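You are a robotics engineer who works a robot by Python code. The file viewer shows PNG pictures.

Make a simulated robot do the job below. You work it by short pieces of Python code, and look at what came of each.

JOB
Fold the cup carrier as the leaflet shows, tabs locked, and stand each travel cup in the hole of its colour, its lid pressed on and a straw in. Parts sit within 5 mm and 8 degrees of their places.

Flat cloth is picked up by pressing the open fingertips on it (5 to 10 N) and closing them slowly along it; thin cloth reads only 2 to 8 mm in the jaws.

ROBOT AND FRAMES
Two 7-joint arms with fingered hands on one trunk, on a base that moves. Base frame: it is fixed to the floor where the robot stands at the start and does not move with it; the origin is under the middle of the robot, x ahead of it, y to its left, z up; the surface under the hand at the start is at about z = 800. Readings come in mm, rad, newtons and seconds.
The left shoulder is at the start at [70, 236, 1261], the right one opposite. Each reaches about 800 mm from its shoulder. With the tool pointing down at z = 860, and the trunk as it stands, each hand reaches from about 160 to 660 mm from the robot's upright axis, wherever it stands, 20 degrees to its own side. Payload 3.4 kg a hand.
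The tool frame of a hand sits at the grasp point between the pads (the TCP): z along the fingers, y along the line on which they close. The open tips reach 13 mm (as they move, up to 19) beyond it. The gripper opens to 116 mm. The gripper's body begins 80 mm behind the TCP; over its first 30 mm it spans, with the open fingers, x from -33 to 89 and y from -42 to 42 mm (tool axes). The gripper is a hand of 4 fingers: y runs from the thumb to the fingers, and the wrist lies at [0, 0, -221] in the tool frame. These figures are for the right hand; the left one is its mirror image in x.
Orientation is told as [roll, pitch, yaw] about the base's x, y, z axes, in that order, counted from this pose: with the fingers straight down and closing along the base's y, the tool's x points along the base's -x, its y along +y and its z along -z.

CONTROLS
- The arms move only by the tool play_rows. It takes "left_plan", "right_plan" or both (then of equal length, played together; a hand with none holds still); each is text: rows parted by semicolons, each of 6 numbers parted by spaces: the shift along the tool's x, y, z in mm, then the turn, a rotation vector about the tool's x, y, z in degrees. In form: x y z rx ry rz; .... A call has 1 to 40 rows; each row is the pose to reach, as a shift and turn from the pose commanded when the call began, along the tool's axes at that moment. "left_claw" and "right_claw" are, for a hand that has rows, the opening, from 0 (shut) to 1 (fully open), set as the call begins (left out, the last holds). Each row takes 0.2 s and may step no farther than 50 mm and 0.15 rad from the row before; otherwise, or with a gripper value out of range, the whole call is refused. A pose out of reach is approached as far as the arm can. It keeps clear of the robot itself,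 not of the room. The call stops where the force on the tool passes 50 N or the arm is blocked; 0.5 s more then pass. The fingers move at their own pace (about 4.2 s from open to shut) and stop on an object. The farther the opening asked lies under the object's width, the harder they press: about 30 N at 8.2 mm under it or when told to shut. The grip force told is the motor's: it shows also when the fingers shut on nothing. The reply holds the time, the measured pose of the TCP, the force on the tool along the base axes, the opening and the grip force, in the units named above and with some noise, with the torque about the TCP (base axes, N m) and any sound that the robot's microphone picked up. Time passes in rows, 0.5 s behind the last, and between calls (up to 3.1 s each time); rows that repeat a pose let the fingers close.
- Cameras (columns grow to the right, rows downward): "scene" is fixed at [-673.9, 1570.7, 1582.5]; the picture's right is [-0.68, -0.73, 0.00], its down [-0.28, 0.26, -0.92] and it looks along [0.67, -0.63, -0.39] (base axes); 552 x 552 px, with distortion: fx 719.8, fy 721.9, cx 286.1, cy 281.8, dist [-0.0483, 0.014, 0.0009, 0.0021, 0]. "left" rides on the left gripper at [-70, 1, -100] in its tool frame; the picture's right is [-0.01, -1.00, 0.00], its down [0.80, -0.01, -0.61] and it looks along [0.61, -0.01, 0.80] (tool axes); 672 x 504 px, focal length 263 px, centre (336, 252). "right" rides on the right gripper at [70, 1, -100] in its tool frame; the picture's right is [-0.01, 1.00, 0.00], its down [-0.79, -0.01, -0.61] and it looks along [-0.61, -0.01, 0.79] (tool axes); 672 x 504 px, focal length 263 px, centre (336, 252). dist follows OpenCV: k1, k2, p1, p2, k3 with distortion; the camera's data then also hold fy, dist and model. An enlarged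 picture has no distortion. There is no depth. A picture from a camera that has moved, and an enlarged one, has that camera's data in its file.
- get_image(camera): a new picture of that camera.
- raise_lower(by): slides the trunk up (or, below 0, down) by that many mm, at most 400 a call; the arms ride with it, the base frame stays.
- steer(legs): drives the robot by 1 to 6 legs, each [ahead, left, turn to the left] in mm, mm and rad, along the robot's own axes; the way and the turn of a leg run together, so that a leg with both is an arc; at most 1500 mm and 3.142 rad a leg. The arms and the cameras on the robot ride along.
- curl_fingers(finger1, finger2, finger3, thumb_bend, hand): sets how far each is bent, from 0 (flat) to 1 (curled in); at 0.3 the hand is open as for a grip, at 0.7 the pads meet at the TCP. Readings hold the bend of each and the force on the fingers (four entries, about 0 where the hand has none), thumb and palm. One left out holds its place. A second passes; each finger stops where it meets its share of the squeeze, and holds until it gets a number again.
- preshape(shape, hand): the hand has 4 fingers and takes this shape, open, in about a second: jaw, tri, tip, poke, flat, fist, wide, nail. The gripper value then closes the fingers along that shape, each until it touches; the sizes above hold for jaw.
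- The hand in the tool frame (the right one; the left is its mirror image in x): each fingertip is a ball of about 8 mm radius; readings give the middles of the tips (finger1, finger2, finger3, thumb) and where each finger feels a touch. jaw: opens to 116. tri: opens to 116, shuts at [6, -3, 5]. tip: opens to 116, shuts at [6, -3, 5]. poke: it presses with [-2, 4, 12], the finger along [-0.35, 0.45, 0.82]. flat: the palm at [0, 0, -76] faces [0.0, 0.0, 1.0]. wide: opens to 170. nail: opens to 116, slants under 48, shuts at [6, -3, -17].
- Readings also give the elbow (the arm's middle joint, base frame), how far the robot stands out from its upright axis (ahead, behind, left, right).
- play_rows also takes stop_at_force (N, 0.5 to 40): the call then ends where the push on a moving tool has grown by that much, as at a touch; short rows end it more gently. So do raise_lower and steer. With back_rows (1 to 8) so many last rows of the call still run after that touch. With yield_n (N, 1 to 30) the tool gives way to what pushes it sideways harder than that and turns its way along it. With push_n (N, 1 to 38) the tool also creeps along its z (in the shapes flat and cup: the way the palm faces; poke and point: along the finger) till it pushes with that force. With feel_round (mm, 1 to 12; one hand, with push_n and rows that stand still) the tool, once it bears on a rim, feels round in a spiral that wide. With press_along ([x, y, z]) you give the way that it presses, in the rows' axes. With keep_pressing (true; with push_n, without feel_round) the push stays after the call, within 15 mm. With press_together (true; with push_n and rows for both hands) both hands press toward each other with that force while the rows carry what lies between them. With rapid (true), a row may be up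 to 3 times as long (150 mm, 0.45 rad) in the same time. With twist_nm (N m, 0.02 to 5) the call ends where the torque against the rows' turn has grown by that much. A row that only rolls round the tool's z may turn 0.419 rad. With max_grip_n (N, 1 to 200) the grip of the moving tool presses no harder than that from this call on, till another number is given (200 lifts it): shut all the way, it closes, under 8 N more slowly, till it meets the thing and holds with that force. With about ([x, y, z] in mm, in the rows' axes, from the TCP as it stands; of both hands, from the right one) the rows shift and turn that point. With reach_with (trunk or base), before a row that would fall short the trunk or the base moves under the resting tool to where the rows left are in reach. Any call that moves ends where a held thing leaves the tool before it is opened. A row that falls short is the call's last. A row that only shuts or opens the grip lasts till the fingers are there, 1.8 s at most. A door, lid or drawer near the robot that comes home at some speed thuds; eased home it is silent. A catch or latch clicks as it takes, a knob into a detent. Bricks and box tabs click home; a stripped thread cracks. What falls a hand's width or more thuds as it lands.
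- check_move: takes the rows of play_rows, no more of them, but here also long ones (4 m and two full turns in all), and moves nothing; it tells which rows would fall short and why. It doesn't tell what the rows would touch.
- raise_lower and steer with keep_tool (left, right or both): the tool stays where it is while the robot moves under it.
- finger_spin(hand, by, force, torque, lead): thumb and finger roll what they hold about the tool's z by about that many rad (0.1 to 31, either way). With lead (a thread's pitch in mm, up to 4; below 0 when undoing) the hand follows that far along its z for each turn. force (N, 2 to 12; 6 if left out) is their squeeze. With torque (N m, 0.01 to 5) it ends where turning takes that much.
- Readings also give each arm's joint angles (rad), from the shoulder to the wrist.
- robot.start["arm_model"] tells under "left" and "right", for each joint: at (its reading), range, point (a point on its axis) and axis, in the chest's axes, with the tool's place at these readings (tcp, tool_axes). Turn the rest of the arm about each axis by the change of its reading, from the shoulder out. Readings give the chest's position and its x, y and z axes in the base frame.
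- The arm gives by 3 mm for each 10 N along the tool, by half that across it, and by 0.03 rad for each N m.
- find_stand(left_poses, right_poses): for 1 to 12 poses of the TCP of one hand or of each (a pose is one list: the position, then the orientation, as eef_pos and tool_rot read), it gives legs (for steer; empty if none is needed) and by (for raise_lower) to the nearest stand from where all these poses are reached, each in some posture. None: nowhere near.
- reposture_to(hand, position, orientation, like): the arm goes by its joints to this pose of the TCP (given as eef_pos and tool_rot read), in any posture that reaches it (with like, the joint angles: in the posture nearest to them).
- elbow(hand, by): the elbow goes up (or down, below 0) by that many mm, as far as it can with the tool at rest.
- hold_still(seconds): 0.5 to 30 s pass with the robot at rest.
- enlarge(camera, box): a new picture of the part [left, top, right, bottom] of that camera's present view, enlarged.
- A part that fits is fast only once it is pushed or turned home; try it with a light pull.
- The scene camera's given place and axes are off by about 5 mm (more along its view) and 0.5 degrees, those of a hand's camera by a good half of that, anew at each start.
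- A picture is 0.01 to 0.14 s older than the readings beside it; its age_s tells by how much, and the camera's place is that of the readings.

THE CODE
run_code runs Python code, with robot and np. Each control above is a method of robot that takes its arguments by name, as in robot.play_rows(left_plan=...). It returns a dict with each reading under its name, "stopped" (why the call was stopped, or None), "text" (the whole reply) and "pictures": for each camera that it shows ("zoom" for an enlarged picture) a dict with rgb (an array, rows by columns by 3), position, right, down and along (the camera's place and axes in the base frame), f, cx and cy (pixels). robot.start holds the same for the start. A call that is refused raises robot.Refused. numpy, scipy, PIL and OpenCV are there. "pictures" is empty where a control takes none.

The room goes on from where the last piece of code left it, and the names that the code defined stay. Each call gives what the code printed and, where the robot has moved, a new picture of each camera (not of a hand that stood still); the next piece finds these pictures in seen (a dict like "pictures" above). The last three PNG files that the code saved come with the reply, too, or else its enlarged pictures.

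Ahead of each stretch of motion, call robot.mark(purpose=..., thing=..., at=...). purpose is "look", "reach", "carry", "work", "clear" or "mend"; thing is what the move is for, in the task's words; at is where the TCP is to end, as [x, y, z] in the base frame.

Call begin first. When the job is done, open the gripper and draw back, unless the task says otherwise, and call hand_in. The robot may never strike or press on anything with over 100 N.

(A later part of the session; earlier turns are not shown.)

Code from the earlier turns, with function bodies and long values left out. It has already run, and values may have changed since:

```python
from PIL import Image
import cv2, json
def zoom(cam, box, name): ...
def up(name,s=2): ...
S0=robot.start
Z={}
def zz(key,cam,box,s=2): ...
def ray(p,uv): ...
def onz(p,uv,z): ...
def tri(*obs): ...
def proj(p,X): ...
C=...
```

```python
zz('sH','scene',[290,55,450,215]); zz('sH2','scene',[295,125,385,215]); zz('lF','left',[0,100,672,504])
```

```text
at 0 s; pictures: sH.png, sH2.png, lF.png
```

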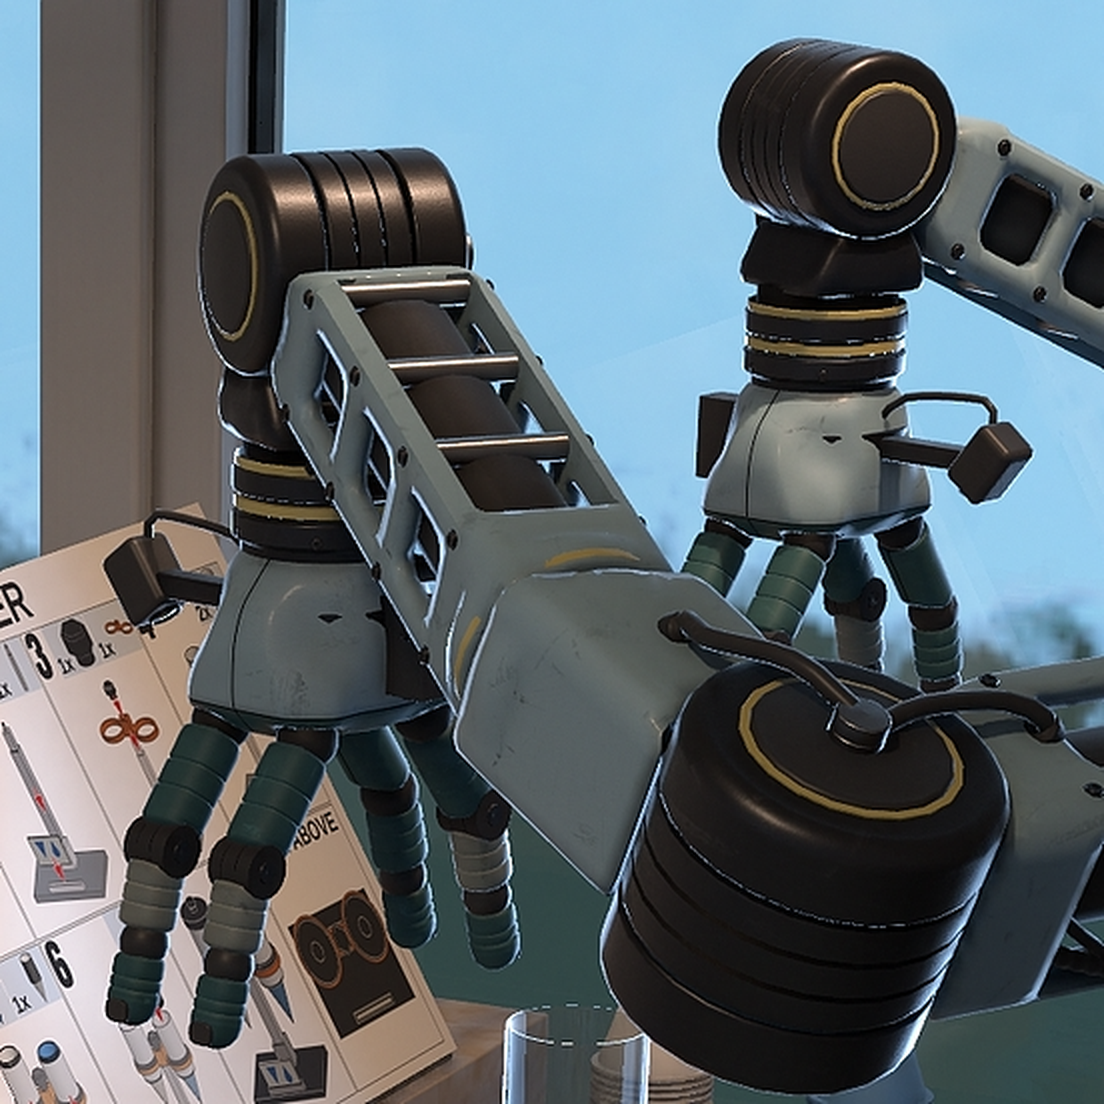

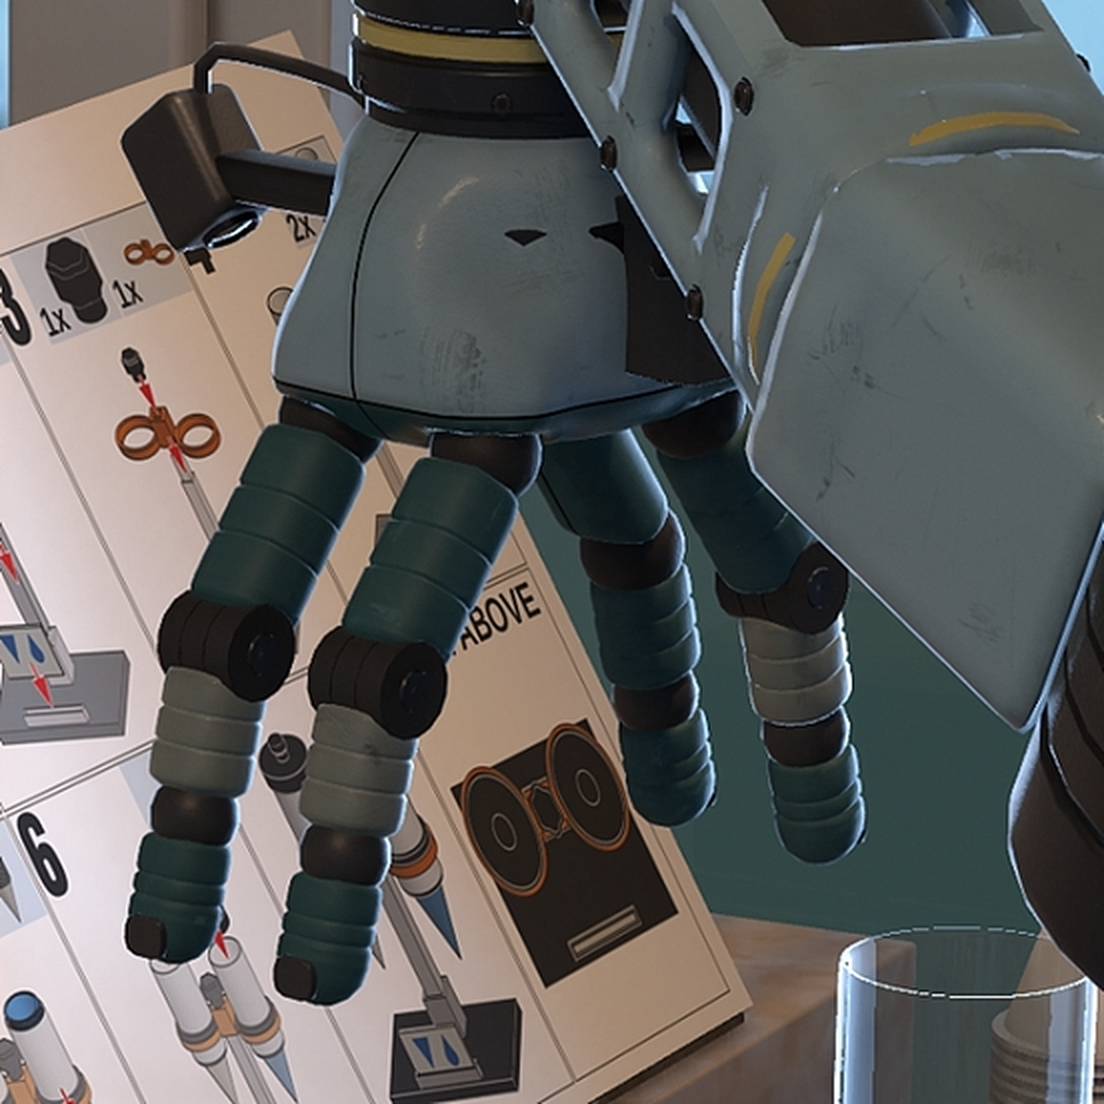

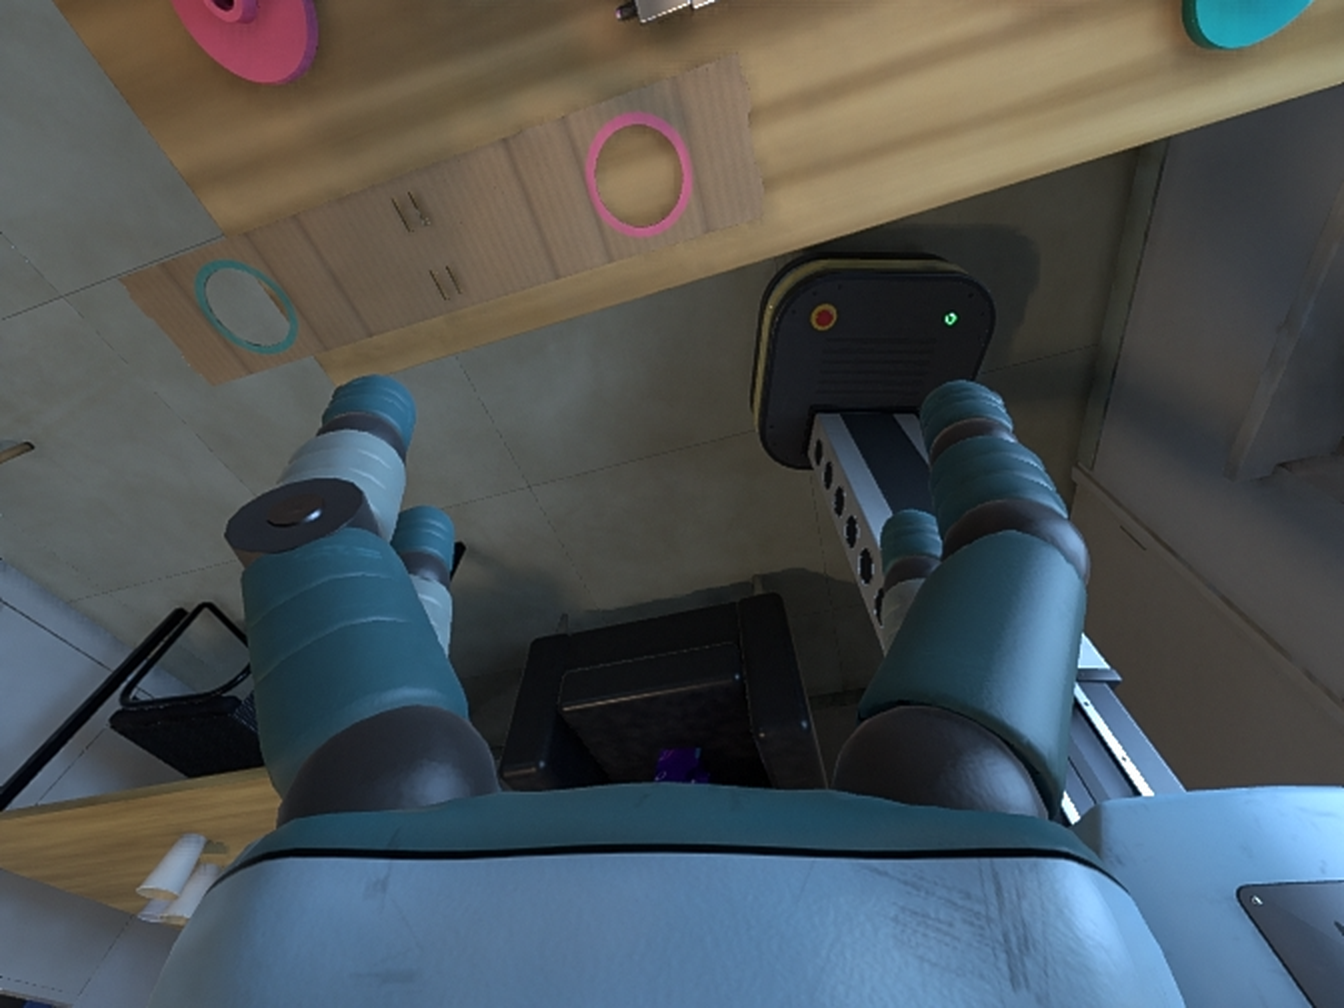

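```python
for n,uv in dict(armleg1=(565,618),armleg2=(758,580),chair=(462,545),chair2=(205,605),leg=(30,447),wall=(1075,468),wall2=(1140,150)).items(): print(n,onz('lF',uv,0))
def rectify(p,O,U,V,ur,vr,res=2.5):
    if isinstance(p,str): p=Z[p]
    us=np.arange(ur[0],ur[1],1/res)+.5/res; vs=np.arange(vr[1],vr[0],-1/res)-.5/res
    X=O+us[None,:,None]*U+vs[:,None,None]*V
    q=(proj(p,X)/p.get('s',1)-0.5).astype(np.float32)
    return cv2.remap(p['rgb'],q[...,0],q[...,1],cv2.INTER_CUBIC)
a=np.radians(17.1);U=np.array([np.sin(a),-np.cos(a),0]);V=np.array([np.cos(a),np.sin(a),0]);W=np.array([0,0,1.])
O=np.array([365,615,785.])
ims=[rectify(k,O,U,V,(-290,290),(-80,70)) for k in ['lA','sA','rA']]
im=np.vstack(ims); im=np.clip((im.astype(float)-40)*1.9,0,255).astype(np.uint8)
for u in range(-280,281,20):
    x=int((u+290)*2.5)
    for r in range(3):
        cv2.line(im,(x,r*375),(x,r*375+15),(255,255,0),1); cv2.putText(im,str(u),(x-14,r*375+28),0,.35,(255,255,0),1)
Image.fromarray(im).save('r.png')
```

```text
armleg1 [-1022.6   786.3     0. ]
armleg2 [-822.9  111.8    0. ]
chair [-672.9 1075.4    0. ]
chair2 [-964.  2044.5    0. ]
leg [-318.8 2187.6    0. ]
wall [-361.8 -746.2    0. ]
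wall2 [ 392.7 -515.6    0. ]
at 0 s; pictures: r.png
```

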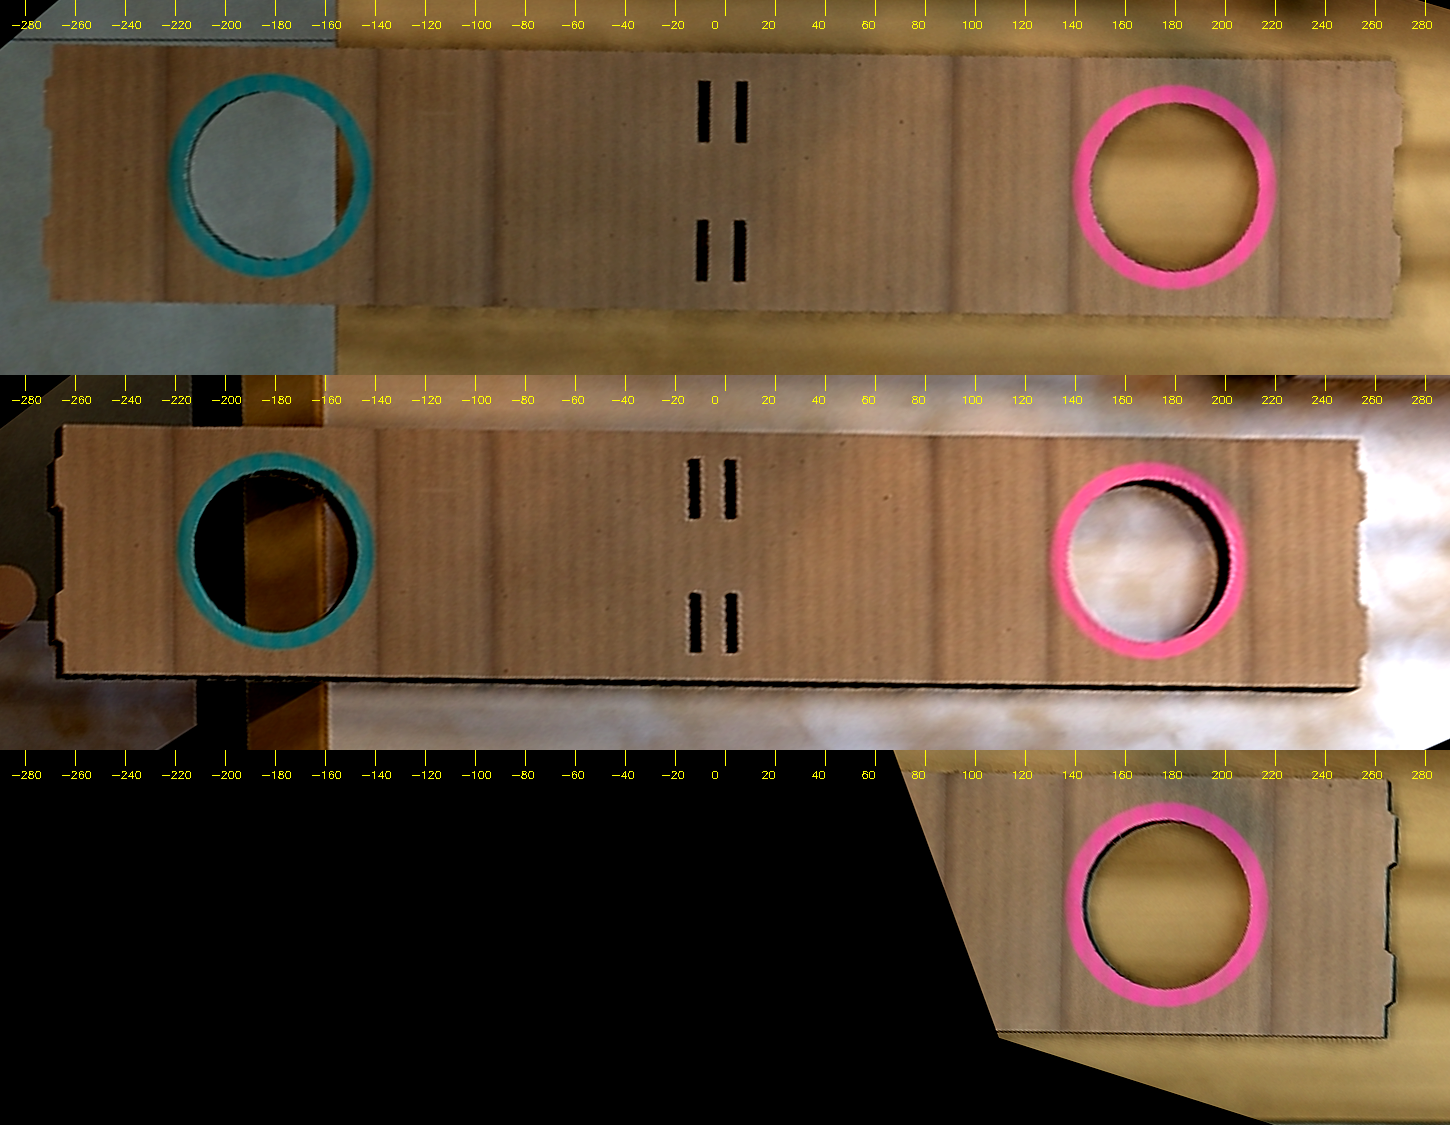

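```python
from scipy.spatial.transform import Rotation as Rot, Slerp
from scipy.optimize import least_squares
R0=np.diag([-1.,1,-1])
def rpy2R(r): return Rot.from_euler('xyz',r).as_matrix()@R0
def R2rpy(R): return Rot.from_matrix(R@R0.T).as_euler('xyz')
def pose(r,h): return np.array(r[h+'_eef_pos'],float), rpy2R(r[h+'_tool_rot'])
pL,RL=pose(S0,'left')
tips=[pL+RL@np.array(t) for t in [[-19,66,5],[19,66,5],[19,-66,5],[-19,-66,5]]]
print([proj('sH2',t) for t in tips], proj('sH2',S0['pictures']['left']['position']),proj('sH',S0['pictures']['right']['position']))
zz('lC','left',[270,0,400,125]); zz('rB','right',[520,0,672,150]); zz('lD','left',[50,100,190,205])
```

```text
[array([199., 812.]), array([351.1, 854.4]), array([846.3, 720.8]), array([694.2, 682.5])] [258.9 140.5] [988.8 445.9]
at 0 s; pictures: lC.png, rB.png, lD.png
```

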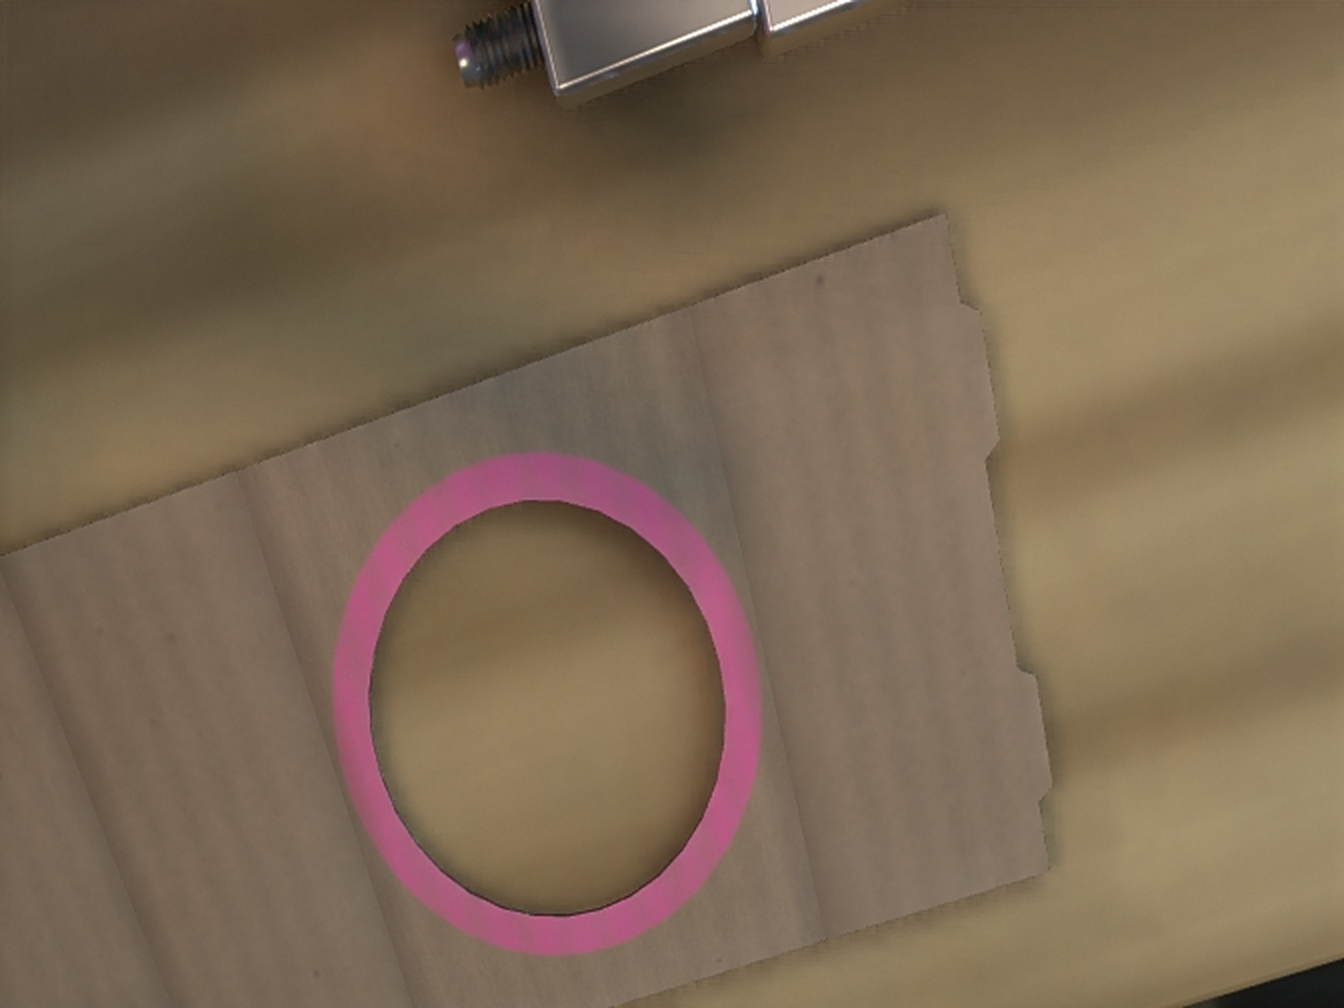

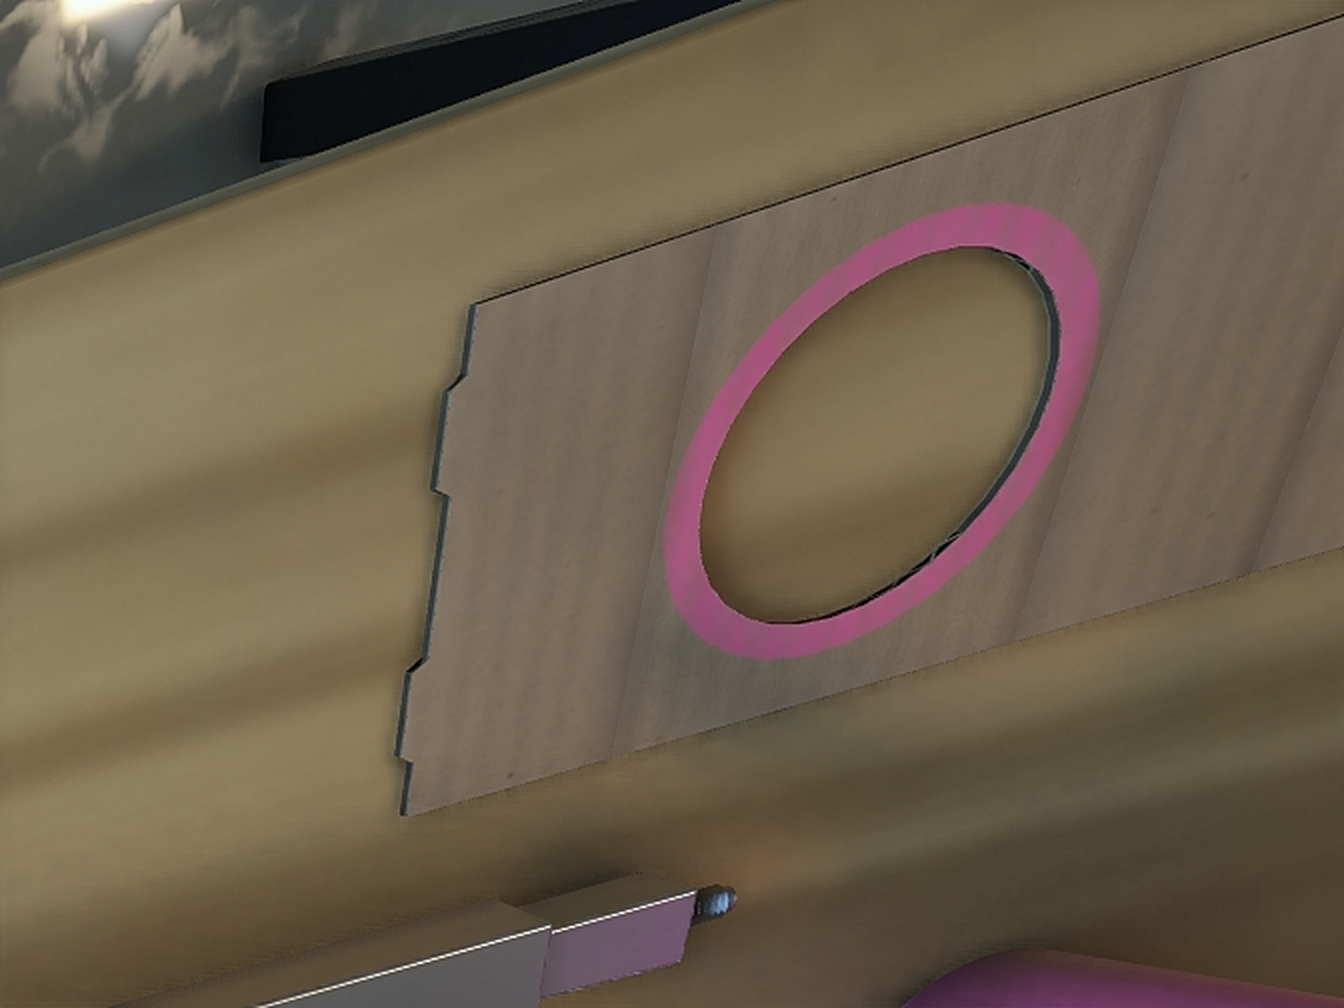

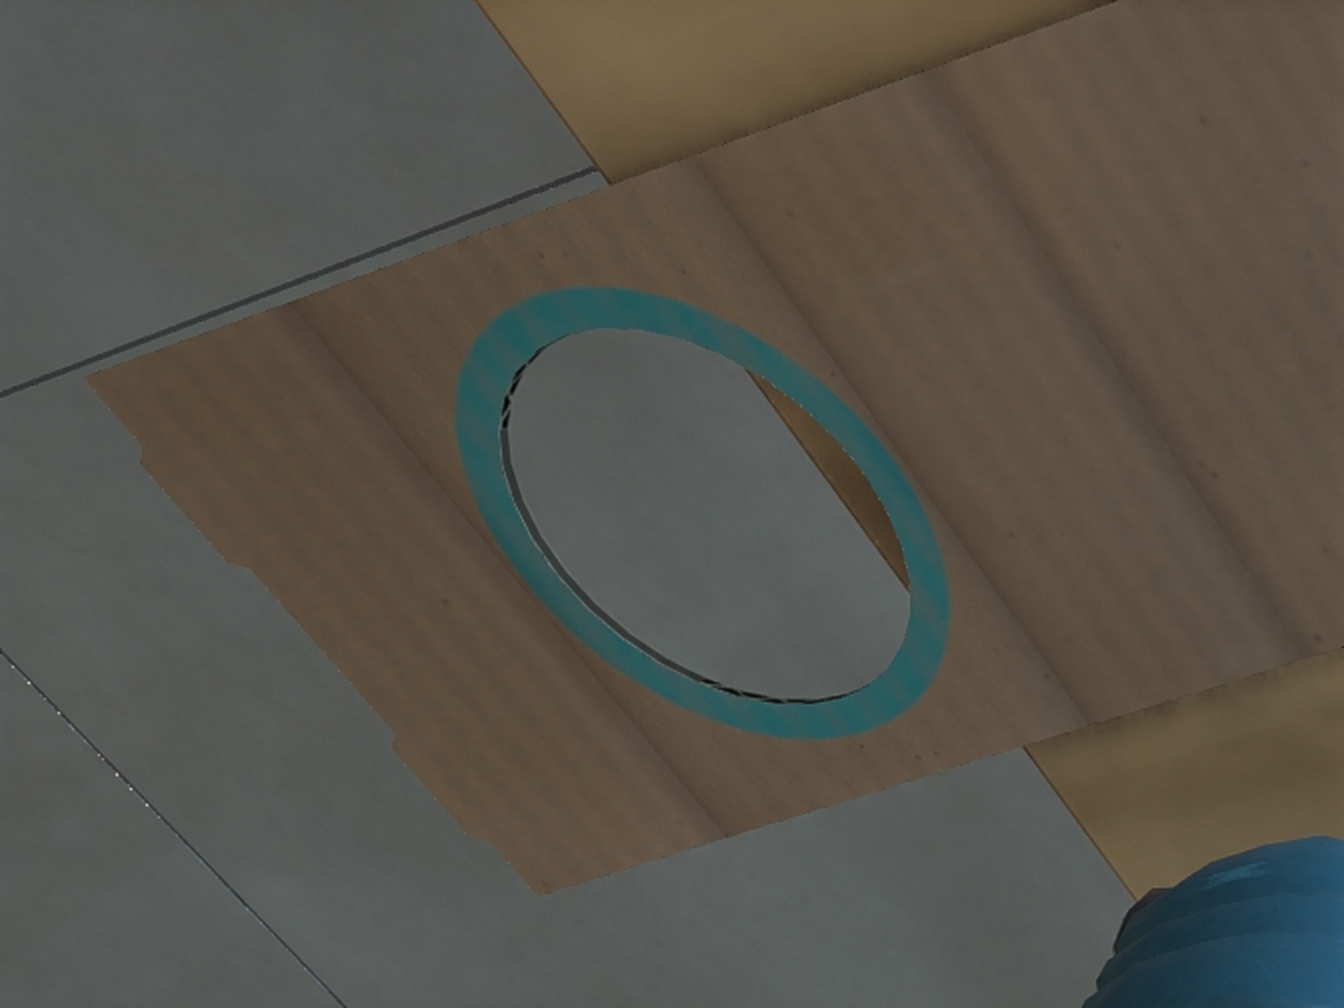

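```python
for k in Z: Z[k]['cam']={'s':'scene','l':'left','r':'right'}[k[0]]
def zz(key,cam,box,s=2):
    p=zoom(cam,box,key+'.png'); up(key+'.png',s); p['s']=s; p['cam']=cam; Z[key]=p; return p
CAL={c:np.zeros(6) for c in ['scene','left','right']}
def cam(p,cal=None):
    if isinstance(p,str): p=Z[p]
    cal=(cal or CAL)[p['cam']]
    Rc=np.stack([p['right'],p['down'],p['along']],1)
    return p, p['position']+Rc@cal[:3], Rc@Rot.from_rotvec(np.radians(cal[3:])).as_matrix()
def ray(p,uv,cal=None):
    p,o,Rc=cam(p,cal); s=p.get('s',1)
    d=Rc@np.array([(uv[0]/s-p['cx'])/p['f'],(uv[1]/s-p['cy'])/p['f'],1]); return o,d/np.linalg.norm(d)
def proj(p,X,cal=None):
    p,o,Rc=cam(p,cal); s=p.get('s',1); v=(np.array(X,float)-o)@Rc
    return np.stack([(v[...,0]/v[...,2]*p['f']+p['cx'])*s,(v[...,1]/v[...,2]*p['f']+p['cy'])*s],-1)
PTS={'tealfar':[('sA',(45,812)),('lD',(87,377))],
'tealnear':[('sA',(303,899)),('lD',(541,895))],
'pinkfar':[('sA',(806,210)),('lC',(946,213)),('rB',(406,816))],
'pinknear':[('sA',(1021,262)),('lC',(1049,871)),('rB',(476,304))],
'slot1':[('sA',(489,488)),('lB',(489,290))],
'slot2':[('sA',(510,471)),('lB',(574,259))],
'slot3':[('sA',(671,540)),('lB',(758,802))],
'slot4':[('sA',(691,522)),('lB',(837,777))],
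'tablecorner':[('sA',(228,664)),('lD',(609,184))],
'dot1':[('lC',(820,281)),('rB',(511,776))],
'dot2':[('lC',(317,973)),('rB',(1244,177))],
'dot3':[('lC',(100,632)),('rB',(1212,515))],
'_post':[('sB',(636,925)),('lC',(557,90)),('rB',(696,891))],
'_post2':[('sB',(698,880)),('lC',(769,32)),('rB',(551,926))],
'_post3':[('sB',(945,688)),('rA',(473,650))],
'_teallid':[('sC',(457,545)),('rA',(29,605))],
'_sq':[('sB',(909,555)),('rA',(325,802))],
}
KNOWN=[('sH2',(176,917),tips[0]),('sH2',(326,959),tips[1]),('sH2',(818,819),tips[2]),('sH2',(668,782),tips[3])]
def ba(PTS,KNOWN,zprior=None,verbose=True):
    names=list(PTS); cs=list(CAL)
    x0=np.concatenate([np.concatenate([CAL[c] for c in cs]),[800]]+[tri(*PTS[n])[0] for n in names])
    def f(x):
        cal={c:x[6*i:6*i+6] for i,c in enumerate(cs)}; r=[]
        for c in cs:
            k=1 if c=='scene' else .55
            r+=list(cal[c]/(np.array([4,4,7,.4,.4,.4])*k))
        if zprior is not None: r.append((x[18]-zprior)/.3)
        for i,n in enumerate(names):
            X=x[19+3*i:22+3*i]
            if n[0]!='_': r.append((X[2]-x[18])/(1.5 if n.startswith('teal') else .3))
            for p,uv in PTS[n]:
                o,d=ray(p,uv,cal); r+=list(np.cross(d,X-o)/.7)
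        for p,uv,X in KNOWN:
            o,d=ray(p,uv,cal); r+=list(np.cross(d,X-o)/1.0)
        return np.array(r)
    s=least_squares(f,x0); x=s.x
    for i,c in enumerate(cs): CAL[c]=x[6*i:6*i+6].copy(); print(c,np.round(CAL[c],2).tolist())
    cov=np.linalg.inv(s.jac.T@s.jac)
    print('z',x[18],cov[18,18]**.5,'cost',s.cost)
    out={n:x[19+3*i:22+3*i] for i,n in enumerate(names)}
    if verbose:
        for n in names: print(n,out[n],tri(*PTS[n])[1])
    return out
P=ba(PTS,KNOWN)
print(np.linalg.norm(P['tealfar']-P['pinkfar']),np.linalg.norm(P['tealnear']-P['pinknear']),np.linalg.norm(P['tealfar']-P['tealnear']),np.linalg.norm(P['pinkfar']-P['pinknear']))
```

```text
scene [-1.56, -3.94, -2.59, 0.54, 0.14, 0.53]
left [1.36, -0.61, -5.91, 0.13, -0.07, -0.06]
right [1.51, -0.44, -2.0, 0.11, 0.24, -0.19]
z 799.4600200643376 1.6440336541195828 cost 14.573453875469479
tealfar [343.7 875.8 799.9] [0.2 0.2]
tealnear [247.5 847.1 799.8] [0.3 0.3]
pinkfar [491.6 372.3 799.5] [0.4 0.4 0. ]
pinknear [395.5 344.2 799.4] [0.2 0.2 0.2]
slot1 [404.9 628.3 799.5] [0.4 0.4]
slot2 [409.1 614.1 799.5] [0.4 0.4]
slot3 [330.  606.6 799.5] [0.1 0.1]
slot4 [334.3 592.3 799.5] [0.1 0.1]
tablecorner [375.5 772.8 799.2] [1.2 1.2]
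dot1 [483.  393.1 799.5] [0.1 0.1]
dot2 [376.1 487.4 799.4] [0.2 0.2]
dot3 [432.3 521.7 799.4] [0.1 0.1]
_post [504.6 435.9 816.9] [0.1 0.1 0.1]
_post2 [511.4 403.5 819.1] [0.4 0.3 0.5]
_post3 [558.3 246.  820.4] [0.2 0.2]
_teallid [538.3  52.7 821.9] [0.5 0.5]
_sq [626.7 190.4 831.1] [0.3 0.3]
524.7383643089086 524.2773999934825 100.41619972571146 100.14558524025855
at 0 s; pictures: none, as the robot has not moved
```

```python
O=(P['tealfar']+P['tealnear']+P['pinkfar']+P['pinknear'])/4
U=(P['pinkfar']+P['pinknear']-P['tealfar']-P['tealnear']);U[2]=0;U/=np.linalg.norm(U);V=np.cross(W,U)
print(O,np.degrees(np.arctan2(V[1],V[0])))
def loc(X): 
    d=np.array(X)-O; return np.stack([d@U,d@V,d@W],-1)
zc=O[2]
for n,k,uv in [('flapcrease far','lC',(688,304)),('flapcrease near','lC',(825,938)),('topcrease far','lC',(240,468)),('topcrease','lC',(405,980)),('tab','lC',(980,311)),('tab','lC',(998,439)),('tab','lC',(1035,674)),('tab','lC',(1052,785)),('sh','lC',(961,303)),('sh','lC',(1039,802)),
  ('fc','lD',(292,303)),('fc','lD',(727,836)),('tc','lD',(693,157)),('tc','lD',(1087,724)),('wc','lD',(935,68)),('wc','lD',(1305,657)),('wc','lB',(1040,5)),('wc','lB',(1320,703)),
  ('slot','lB',(476,294)),('slot','lB',(503,285)),('slot','lB',(561,263)),('slot','lB',(587,255)),('slot','lB',(826,780)),('slot','lB',(848,773)),('slot','lB',(751,633)),
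  ('tableedge','lA',(1344,477)),('tableedge','lA',(682,681)),('tableend','lA',(412,685)),('tableend','lA',(0,130)),('corner','sA',(581,771)),('te','rA',(0,362))]:
    print(n,loc(onz(k,uv,zc-(3 if n[:2] in('te','co') or n.startswith('table') else 0))))
def fitcircle(obs,z0,fixz=False):
    c0=np.mean([onz(k,uv,z0) for k,uv in obs],0)
    def f(x):
        z=z0 if fixz else x[2]
        r=[]
        t=np.linspace(0,2*np.pi,1440)
        Cc=np.stack([x[0]+x[3]*np.cos(t),x[1]+x[3]*np.sin(t),z+0*t],1)
        for k,uv in obs:
            q=onz(k,uv,z); e=q[:2]-x[:2]; n=np.r_[e/np.linalg.norm(e),0]; d=ray(k,uv)[1]; tg=np.cross(W,n); m=np.cross(tg,d); m/=np.linalg.norm(m)
            r.append((np.linalg.norm(e)-x[3])*abs(m@n))
        return r+[(x[2]-z0)*1e-3]
    s=least_squares(f,[c0[0],c0[1],z0,30]); return s.x,np.abs(s.fun).max()
print('teal rim',fitcircle([('sB',u) for u in [(168,545),(419,545),(295,498),(295,591),(200,575),(385,577)]]+[('rA',u) for u in [(950,925),(1010,957),(1167,840),(1110,798),(1010,838),(1110,918)]],920))
print('pink rim',fitcircle([('sB',u) for u in [(121,685),(389,683),(257,632),(255,735),(160,721),(350,720)]]+[('rA',u) for u in [(1267,762),(1330,803),(1300,697),(1285,793)]],920))
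print('pink bottom',fitcircle([('sB',u) for u in [(177,1055),(355,1052),(265,1088),(205,1079),(325,1079)]],797,True))
print('pink lid',fitcircle([('sA',u) for u in [(65,428),(286,420),(175,478),(100,464),(250,462),(110,380),(240,381)]]+[('lA',u) for u in [(138,5),(200,95),(310,158),(385,120),(398,50)]],810))
print('teal lid',fitcircle([('sC',u) for u in [(351,582),(564,582),(457,619),(390,611),(525,611)]]+[('rA',u) for u in [(124,590),(30,687),(30,492),(95,525),(98,657)]],810))
print('pink spout',fitcircle([('sA',u) for u in [(141,389),(206,389),(173,373),(173,405)]],822,True))
print('straw bases',onz('sB',(531,741),808),onz('sB',(574,676),808))
```

```text
[369.6 609.9 799.6] 16.38783425977009
flapcrease far [217.9  50.7   0. ]
flapcrease near [217.6 -49.7   0. ]
topcrease far [136.2  50.6   0. ]
topcrease [135.6 -34.3   0. ]
tab [265.2  36.4   0. ]
tab [264.9  18.5   0. ]
tab [265.1 -17.6   0. ]
tab [265. -36.   0.]
sh [262.3  38.3   0. ]
sh [262.2 -38.1   0. ]
fc [-218.6   50.3    0. ]
fc [-218.2  -49.8    0. ]
tc [-136.1   50.3    0. ]
tc [-136.5  -49.7    0. ]
wc [-88.6  50.4   0. ]
wc [-89.3 -49.8   0. ]
wc [88.8 49.   0. ]
wc [ 89.7 -50.1   0. ]
slot [-10.2  39.4   0. ]
slot [-5.6 39.3  0. ]
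slot [ 4.5 39.5  0. ]
slot [ 8.9 39.3  0. ]
slot [  4.9 -38.9   0. ]
slot [  9.  -38.9   0. ]
slot [  4.8 -14.9   0. ]
tableedge [286.8 -82.   -3. ]
tableedge [-28.  -85.5  -3. ]
tableend [-152.9  -52.2   -3. ]
tableend [-157.3  161.2   -3. ]
corner [-151.4  -86.1   -3. ]
te [568.2 -81.3  -3. ]
teal rim (array([621.2, 464.6, 912.9,  37.4]), np.float64(0.735693244905541))
pink rim (array([547.9, 543.1, 913.2,  37.8]), np.float64(0.7074095029746781))
pink bottom (array([549.4, 542. , 797. ,  26.1]), np.float64(0.3853894486684558))
pink lid (array([513.7, 689.3, 808.2,  41.4]), np.float64(1.7870108946712044))
teal lid (array([538.8,  51.9, 807. ,  41.4]), np.float64(0.9631059597962199))
pink spout (array([514.1, 688.3, 822. ,  12.4]), np.float64(0.2970163015484663))
straw bases [640.8 350.8 808. ] [669.9 304.1 808. ]
at 0 s; pictures: none, as the robot has not moved
```

```python
AM=S0['arm_model']
def fk(h,q,allp=False):
    m=AM[h];R=np.eye(3);t=np.zeros(3);ax=[];pt=[]
    for i in range(7):
        a=np.array(m['axis'][i]);a/=np.linalg.norm(a);p=np.array(m['point'][i])
        ax.append(R@a);pt.append(R@p+t)
        Ri=Rot.from_rotvec(a*(q[i]-m['at'][i])).as_matrix()
        t=t+R@(p-Ri@p);R=R@Ri
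    T=R@np.array(m['tcp'])+t; RT=R@np.array(m['tool_axes']).T
    return (T,RT,np.array(ax),np.array(pt)) if allp else (T,RT)
def ikstep(h,q,p,R,it=30,cen=0.03):
    rg=np.array(AM[h]['range']);q=np.array(q,float)
    for k in range(it):
        T,RT,ax,pt=fk(h,q,True)
        e=np.r_[(p-T)/300,Rot.from_matrix(R@RT.T).as_rotvec()]
        J=np.vstack([np.cross(ax,T-pt).T/300,ax.T])
        Ji=J.T@np.linalg.inv(J@J.T+1e-3*np.eye(6))
        dq=Ji@e
        if k<3: dq+=(np.eye(7)-Ji@J)@(-(q-rg.mean(1))/(rg[:,1]-rg[:,0])**2*16*cen)
        q=np.clip(q+dq,rg[:,0],rg[:,1])
        if k>3 and np.abs(e).max()<1e-3:break
    return q,np.abs(e).max()
def Rx(a):return Rot.from_rotvec([np.radians(a),0,0]).as_matrix()
def Ry(a):return Rot.from_rotvec([0,np.radians(a),0]).as_matrix()
def Rz(a):return Rot.from_rotvec([0,0,np.radians(a)]).as_matrix()
HB,LW,LT,LF=88.8,47.0,81.7,47.0
SG={'left':-1,'right':1}
CAMDIR={'left':1,'right':-1}   # +1: camera toward the flap end
def handpose(h,pt2,ang,v,yaw=0,F=None,pitch=0):
    """pt2: (outward, height over hinge plane) of the middle of the tip balls; ang: direction of the finger row from 'outward', deg"""
    Oo,Uu,Vv=F or (O-1.5*W,U,V); s=SG[h]; a=np.radians(ang)
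    e=s*Uu*np.cos(a)+W*np.sin(a); y_=np.radians(yaw)
    z=Vv*np.cos(y_)+e*np.sin(y_); e2=e*np.cos(y_)-Vv*np.sin(y_)
    x=e2*CAMDIR[h]*s; R=np.stack([x,np.cross(z,x),z],1)
    if pitch: R=Rot.from_rotvec(-Uu*np.radians(pitch)).as_matrix()@R
    return Oo+s*Uu*pt2[0]+W*pt2[1]+Vv*v-5*R[:,2], R
def dirv(a): return np.array([np.cos(np.radians(a)),np.sin(np.radians(a))])
def interp(A,B,n):
    sl=Slerp([0,1],Rot.from_matrix([A[1],B[1]]))
    return [(A[0]+(B[0]-A[0])*t,sl(t).as_matrix()) for t in np.linspace(0,1,n+1)[1:]]
def foldpath(h):
    pa=[handpose(h,np.array([HB,0])+(LW+LT)*dirv(t),t,-100+40*t/90) for t in range(0,91,5)]
    f=handpose(h,(HB-16,100),150,-60); pa+=interp(pa[-1],f,10)
    g=[handpose(h,np.array([HB,LW])+40*dirv(t),t,-60,15) for t in range(90,181,5)]
    return pa+interp(f,g[0],10)+g
np.set_printoptions(precision=2)
for d,dz in [(600,0),(600,-120),(660,-120),(660,-220)]:
  Cp=O-d*V; Cp[2]=1260+dz; Cr=np.stack([V,-U,W],1)
  for h in SG:
   for cd in (1,-1):
    CAMDIR[h]=cd
    q=np.array(AM[h]['at']);T,RT=fk(h,q); A=(Cp+Cr@T,Cr@RT)
    pa=foldpath(h); pa=interp(A,pa[0],25)+pa; Q=[];E=[]
    for p,R in pa:
        q,e=ikstep(h,q,Cr.T@(p-Cp),Cr.T@R);Q.append(q);E.append(e)
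    Q=np.array(Q); print(d,dz,h,cd,'err',round(max(E[24:]),3),Q[25],Q[43],Q[-1])
CAMDIR={'left':1,'right':-1}
```

```text
600 0 left 1 err 0.704 [-0.03  0.44 -0.77  1.21 -1.94 -0.85 -0.62] [ 0.2   0.41 -1.02  1.62 -1.31 -0.96 -2.91] [ 1.21 -0.09 -2.57  1.26 -0.29 -1.56 -3.  ]
600 0 left -1 err 0.717 [ 1.1   0.04 -2.57  1.34 -2.86  1.72 -0.12] [ 1.52 -0.13 -2.57  1.65 -2.86  1.72 -1.9 ] [ 1.29 -0.32 -2.57  1.33 -2.86  1.59 -3.  ]
600 0 right 1 err 0.712 [ 0.62  0.57 -1.91  1.22 -1.09 -1.37 -0.6 ] [ 0.49  0.5  -1.39  1.62 -1.09 -1.2  -2.82] [ 1.21 -0.1  -2.57  1.25 -0.27 -1.56 -3.  ]
600 0 right -1 err 0.0 [ 0.06  0.5  -0.94  1.22 -1.77 -0.94  2.47] [ 0.21  0.41 -1.03  1.62 -1.3  -0.97  0.22] [ 0.34  0.36 -1.23  1.24 -1.59 -0.83 -0.87]
600 -120 left 1 err 1.516 [ 2.62  2.57 -2.57  2.51 -2.86  0.39 -0.66] [ 2.84  2.57 -2.57  2.51 -2.86  0.69 -0.96] [ 2.97  2.57 -2.57  2.51 -2.86  0.51 -3.  ]
600 -120 left -1 err 0.509 [ 1.62  0.03 -2.57  1.97 -2.86  1.85 -0.07] [ 1.92 -0.06 -2.57  2.02 -2.86  1.72 -1.95] [ 1.85 -0.4  -2.57  1.9  -2.86  1.63 -3.  ]
600 -120 right 1 err 0.545 [ 0.87  0.88 -1.97  1.82 -0.99 -1.41 -0.88] [ 0.86  0.65 -1.57  2.01 -0.72 -1.42 -3.  ] [ 1.85 -0.37 -2.57  1.91  0.14 -1.64 -3.  ]
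600 -120 right -1 err 0.0 [-0.1   0.73 -0.76  1.82 -1.44 -0.83  2.02] [ 0.31  0.51 -1.01  2.01 -0.95 -1.09 -0.17] [ 0.36  0.56 -1.16  1.77 -1.15 -0.82 -1.37]
660 -120 left 1 err 0.535 [-0.21  0.02 -0.07  1.65 -2.67 -0.15 -0.46] [-0.12 -0.4  -0.03  1.83 -2.86  0.17 -2.43] [-0.02 -0.14 -0.26  1.57 -2.86  0.01 -3.  ]
660 -120 left -1 err 0.57 [ 1.6   0.1  -2.57  1.78 -2.86  1.65 -0.15] [ 1.9  -0.02 -2.57  1.83 -2.86  1.53 -1.99] [ 1.83 -0.36 -2.57  1.72 -2.86  1.44 -3.  ]
660 -120 right 1 err 0.635 [ 0.85  0.81 -1.82  1.65 -0.96 -1.24 -0.87] [ 0.86  0.58 -1.46  1.81 -0.68 -1.24 -3.  ] [ 1.78 -0.21 -2.57  1.69 -0.02 -1.46 -3.  ]
660 -120 right -1 err 0.0 [-0.03  0.53 -0.59  1.65 -1.5  -0.61  1.99] [ 0.45  0.45 -0.98  1.81 -0.88 -1.   -0.14] [ 0.51  0.48 -1.17  1.56 -1.11 -0.73 -1.29]
660 -220 left 1 err 0.528 [-0.24 -0.14  0.03  2.   -2.84  0.2  -0.43] [-0.06 -0.4  -0.09  2.06 -2.86  0.49 -2.27] [ 0.   -0.16 -0.29  1.89 -2.86  0.38 -3.  ]
660 -220 left -1 err 0.428 [ 1.98  0.15 -2.57  2.12 -2.86  1.62 -0.18] [ 2.19  0.09 -2.57  2.01 -2.86  1.43 -2.1 ] [ 2.2  -0.4  -2.57  1.98 -2.86  1.37 -3.  ]
660 -220 right 1 err 0.447 [ 1.02  1.   -1.78  2.   -0.78 -1.22 -1.09] [ 1.31  0.64 -1.67  2.01 -0.32 -1.4  -3.  ] [ 2.19 -0.33 -2.57  1.98  0.13 -1.38 -3.  ]
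660 -220 right -1 err 0.0 [ 0.01  0.7  -0.58  2.   -0.99 -0.71  1.56] [ 0.68  0.51 -1.01  2.01 -0.57 -1.18 -0.33] [ 0.7   0.6  -1.21  1.86 -0.71 -0.86 -1.58]
at 0 s; pictures: none, as the robot has not moved
```

```python
def show(r):
    global last; last=r
    print('t',r['time_s'],'stopped',r['stopped'], 'base',r['robot x, y, heading'],'chest',r['chest position'])
    for h in SG:
        p,R=pose(r,h);F=np.array(r[h+'_ft_force']);M=np.array(r[h+'_moment'])
        print(h,'uvw',loc(p),'F',np.array([F@U,F@V,F[2]]),'M',np.array([M@U,M@V,M[2]]),'w',r[h+'_width'],'g',r[h+'_finger_force'],r[h+'_finger forces'],'q',r[h+'_joint angles'])
    ex=[k for k in r if k not in S0]
    for k in ex: print(k,r[k])
tg=O-570*V; th=np.arctan2(V[1],V[0]); D=tg[:2]-np.array([2.0,1.2])
al=(Rz(-np.degrees(th/2))[:2,:2]@D)/np.sinc(th/2/np.pi); print(tg,th,al)
robot.mark(purpose='reach',thing='cup carrier',at=(np.r_[tg[:2],0]+Rz(np.degrees(th))@pL).tolist())
r=robot.steer(legs=[[float(al[0]),float(al[1]),float(th)]]); show(r); print(r['text'])
```

```text
[-177.24  449.04  799.64] 0.2860216651041158 [-113.98  470.42]
t 3.6 stopped None base [-175.4, 446.0, 0.29] chest [-173.8, 448.7, 1260.2]
left uvw [-414.22 -181.3   359.26] F [ 0.3   0.33 -0.3 ] M [0.01 0.04 0.02] w 115.6 g 0.1 [0.0, 0.1, 0.0, 0.0, 0.0, 0.1] q [0.958, 1.436, -0.525, 1.899, -1.501, 2.009, -1.133]
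right uvw [-53.21 -99.63 363.76] F [-0.25 -0.14 -0.1 ] M [ 0.02 -0.01  0.  ] w 116.0 g 0.1 [0.0, 0.1, 0.1, 0.0, 0.1, 0.1] q [1.522, -0.065, -1.073, 1.203, 1.326, -2.014, -0.372]
time_s: 3.6
left_eef_pos: [78.8, 956.1, 1158.9]
left_tool_rot: [-0.005, 0.002, 0.288]
left_ft_force: [0.4, -0.2, -0.3]
left_moment: [0.04, 0.0, 0.02]
left_width: 115.6
left_finger_force: 0.1
left_shape: jaw
left_bend: [0.3, 0.3, 0.3, 0.3]
left_finger forces: [0.0, 0.1, 0.0, 0.0, 0.0, 0.1]
left_fingertips: [[-18.9, 66.2, 5.3], [19.3, 66.4, 4.8], [19.3, -66.5, 5.3], [-19.7, -65.9, 4.9]]
left_joint angles: [0.958, 1.436, -0.525, 1.899, -1.501, 2.009, -1.133]
left_elbow: [-199.0, 965.3, 1252.6]
right_eef_pos: [259.0, 632.8, 1163.4]
right_tool_rot: [-0.004, 0.002, 0.286]
right_ft_force: [-0.2, 0.2, -0.1]
right_moment: [0.0, -0.02, 0.0]
right_width: 116.0
right_finger_force: 0.1
right_shape: jaw
right_bend: [0.3, 0.3, 0.3, 0.3]
right_finger forces: [0.0, 0.1, 0.1, 0.0, 0.1, 0.1]
right_fingertips: [[18.4, 66.1, 5.0], [-18.8, 66.1, 4.3], [-18.8, -66.6, 5.2], [19.3, -65.9, 5.6]]
right_joint angles: [1.522, -0.065, -1.073, 1.203, 1.326, -2.014, -0.372]
right_elbow: [205.1, 357.4, 1259.5]
trunk travel left (down, up): [-767.0, 173.0]
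robot x, y, heading: [-175.4, 446.0, 0.29]
stands out: [517.0, 263.0, 573.0, 293.0]
chest position: [-173.8, 448.7, 1260.2]
chest axes: [[0.9592, 0.2828, -0.0023], [-0.2828, 0.9592, -0.0026], [0.0015, 0.0032, 1.0]]
at 4 s; pictures: scene, right, left
```

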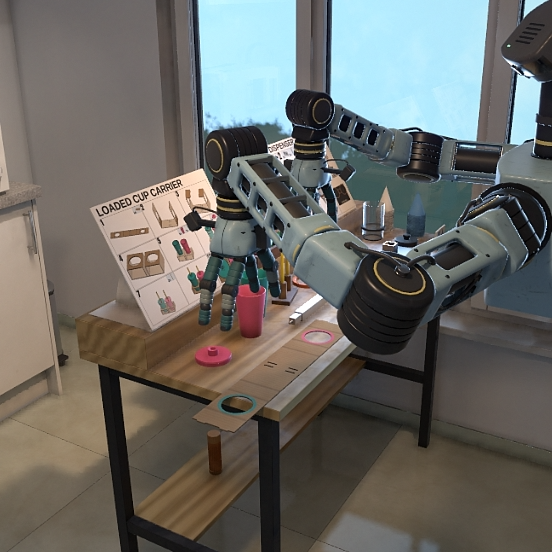

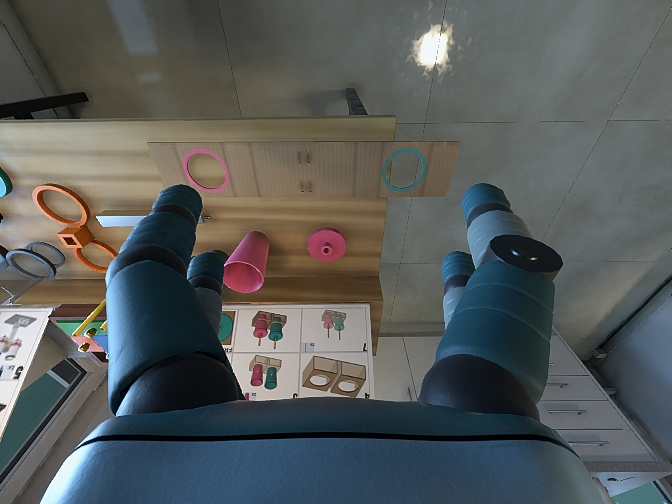

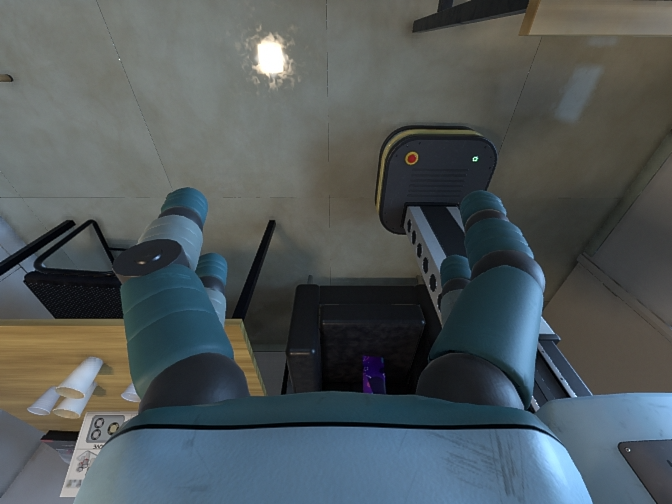

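```python
S1=r
zz('rC','right',[140,110,330,220]); zz('rD','right',[285,110,475,270]); zz('rE','right',[290,345,380,405])
zz('sH3','scene',[185,250,275,340])
up('rC.png',1);up('rD.png',1)
```

```text
at 4 s; pictures: sH3.png, rC.png, rD.png
```

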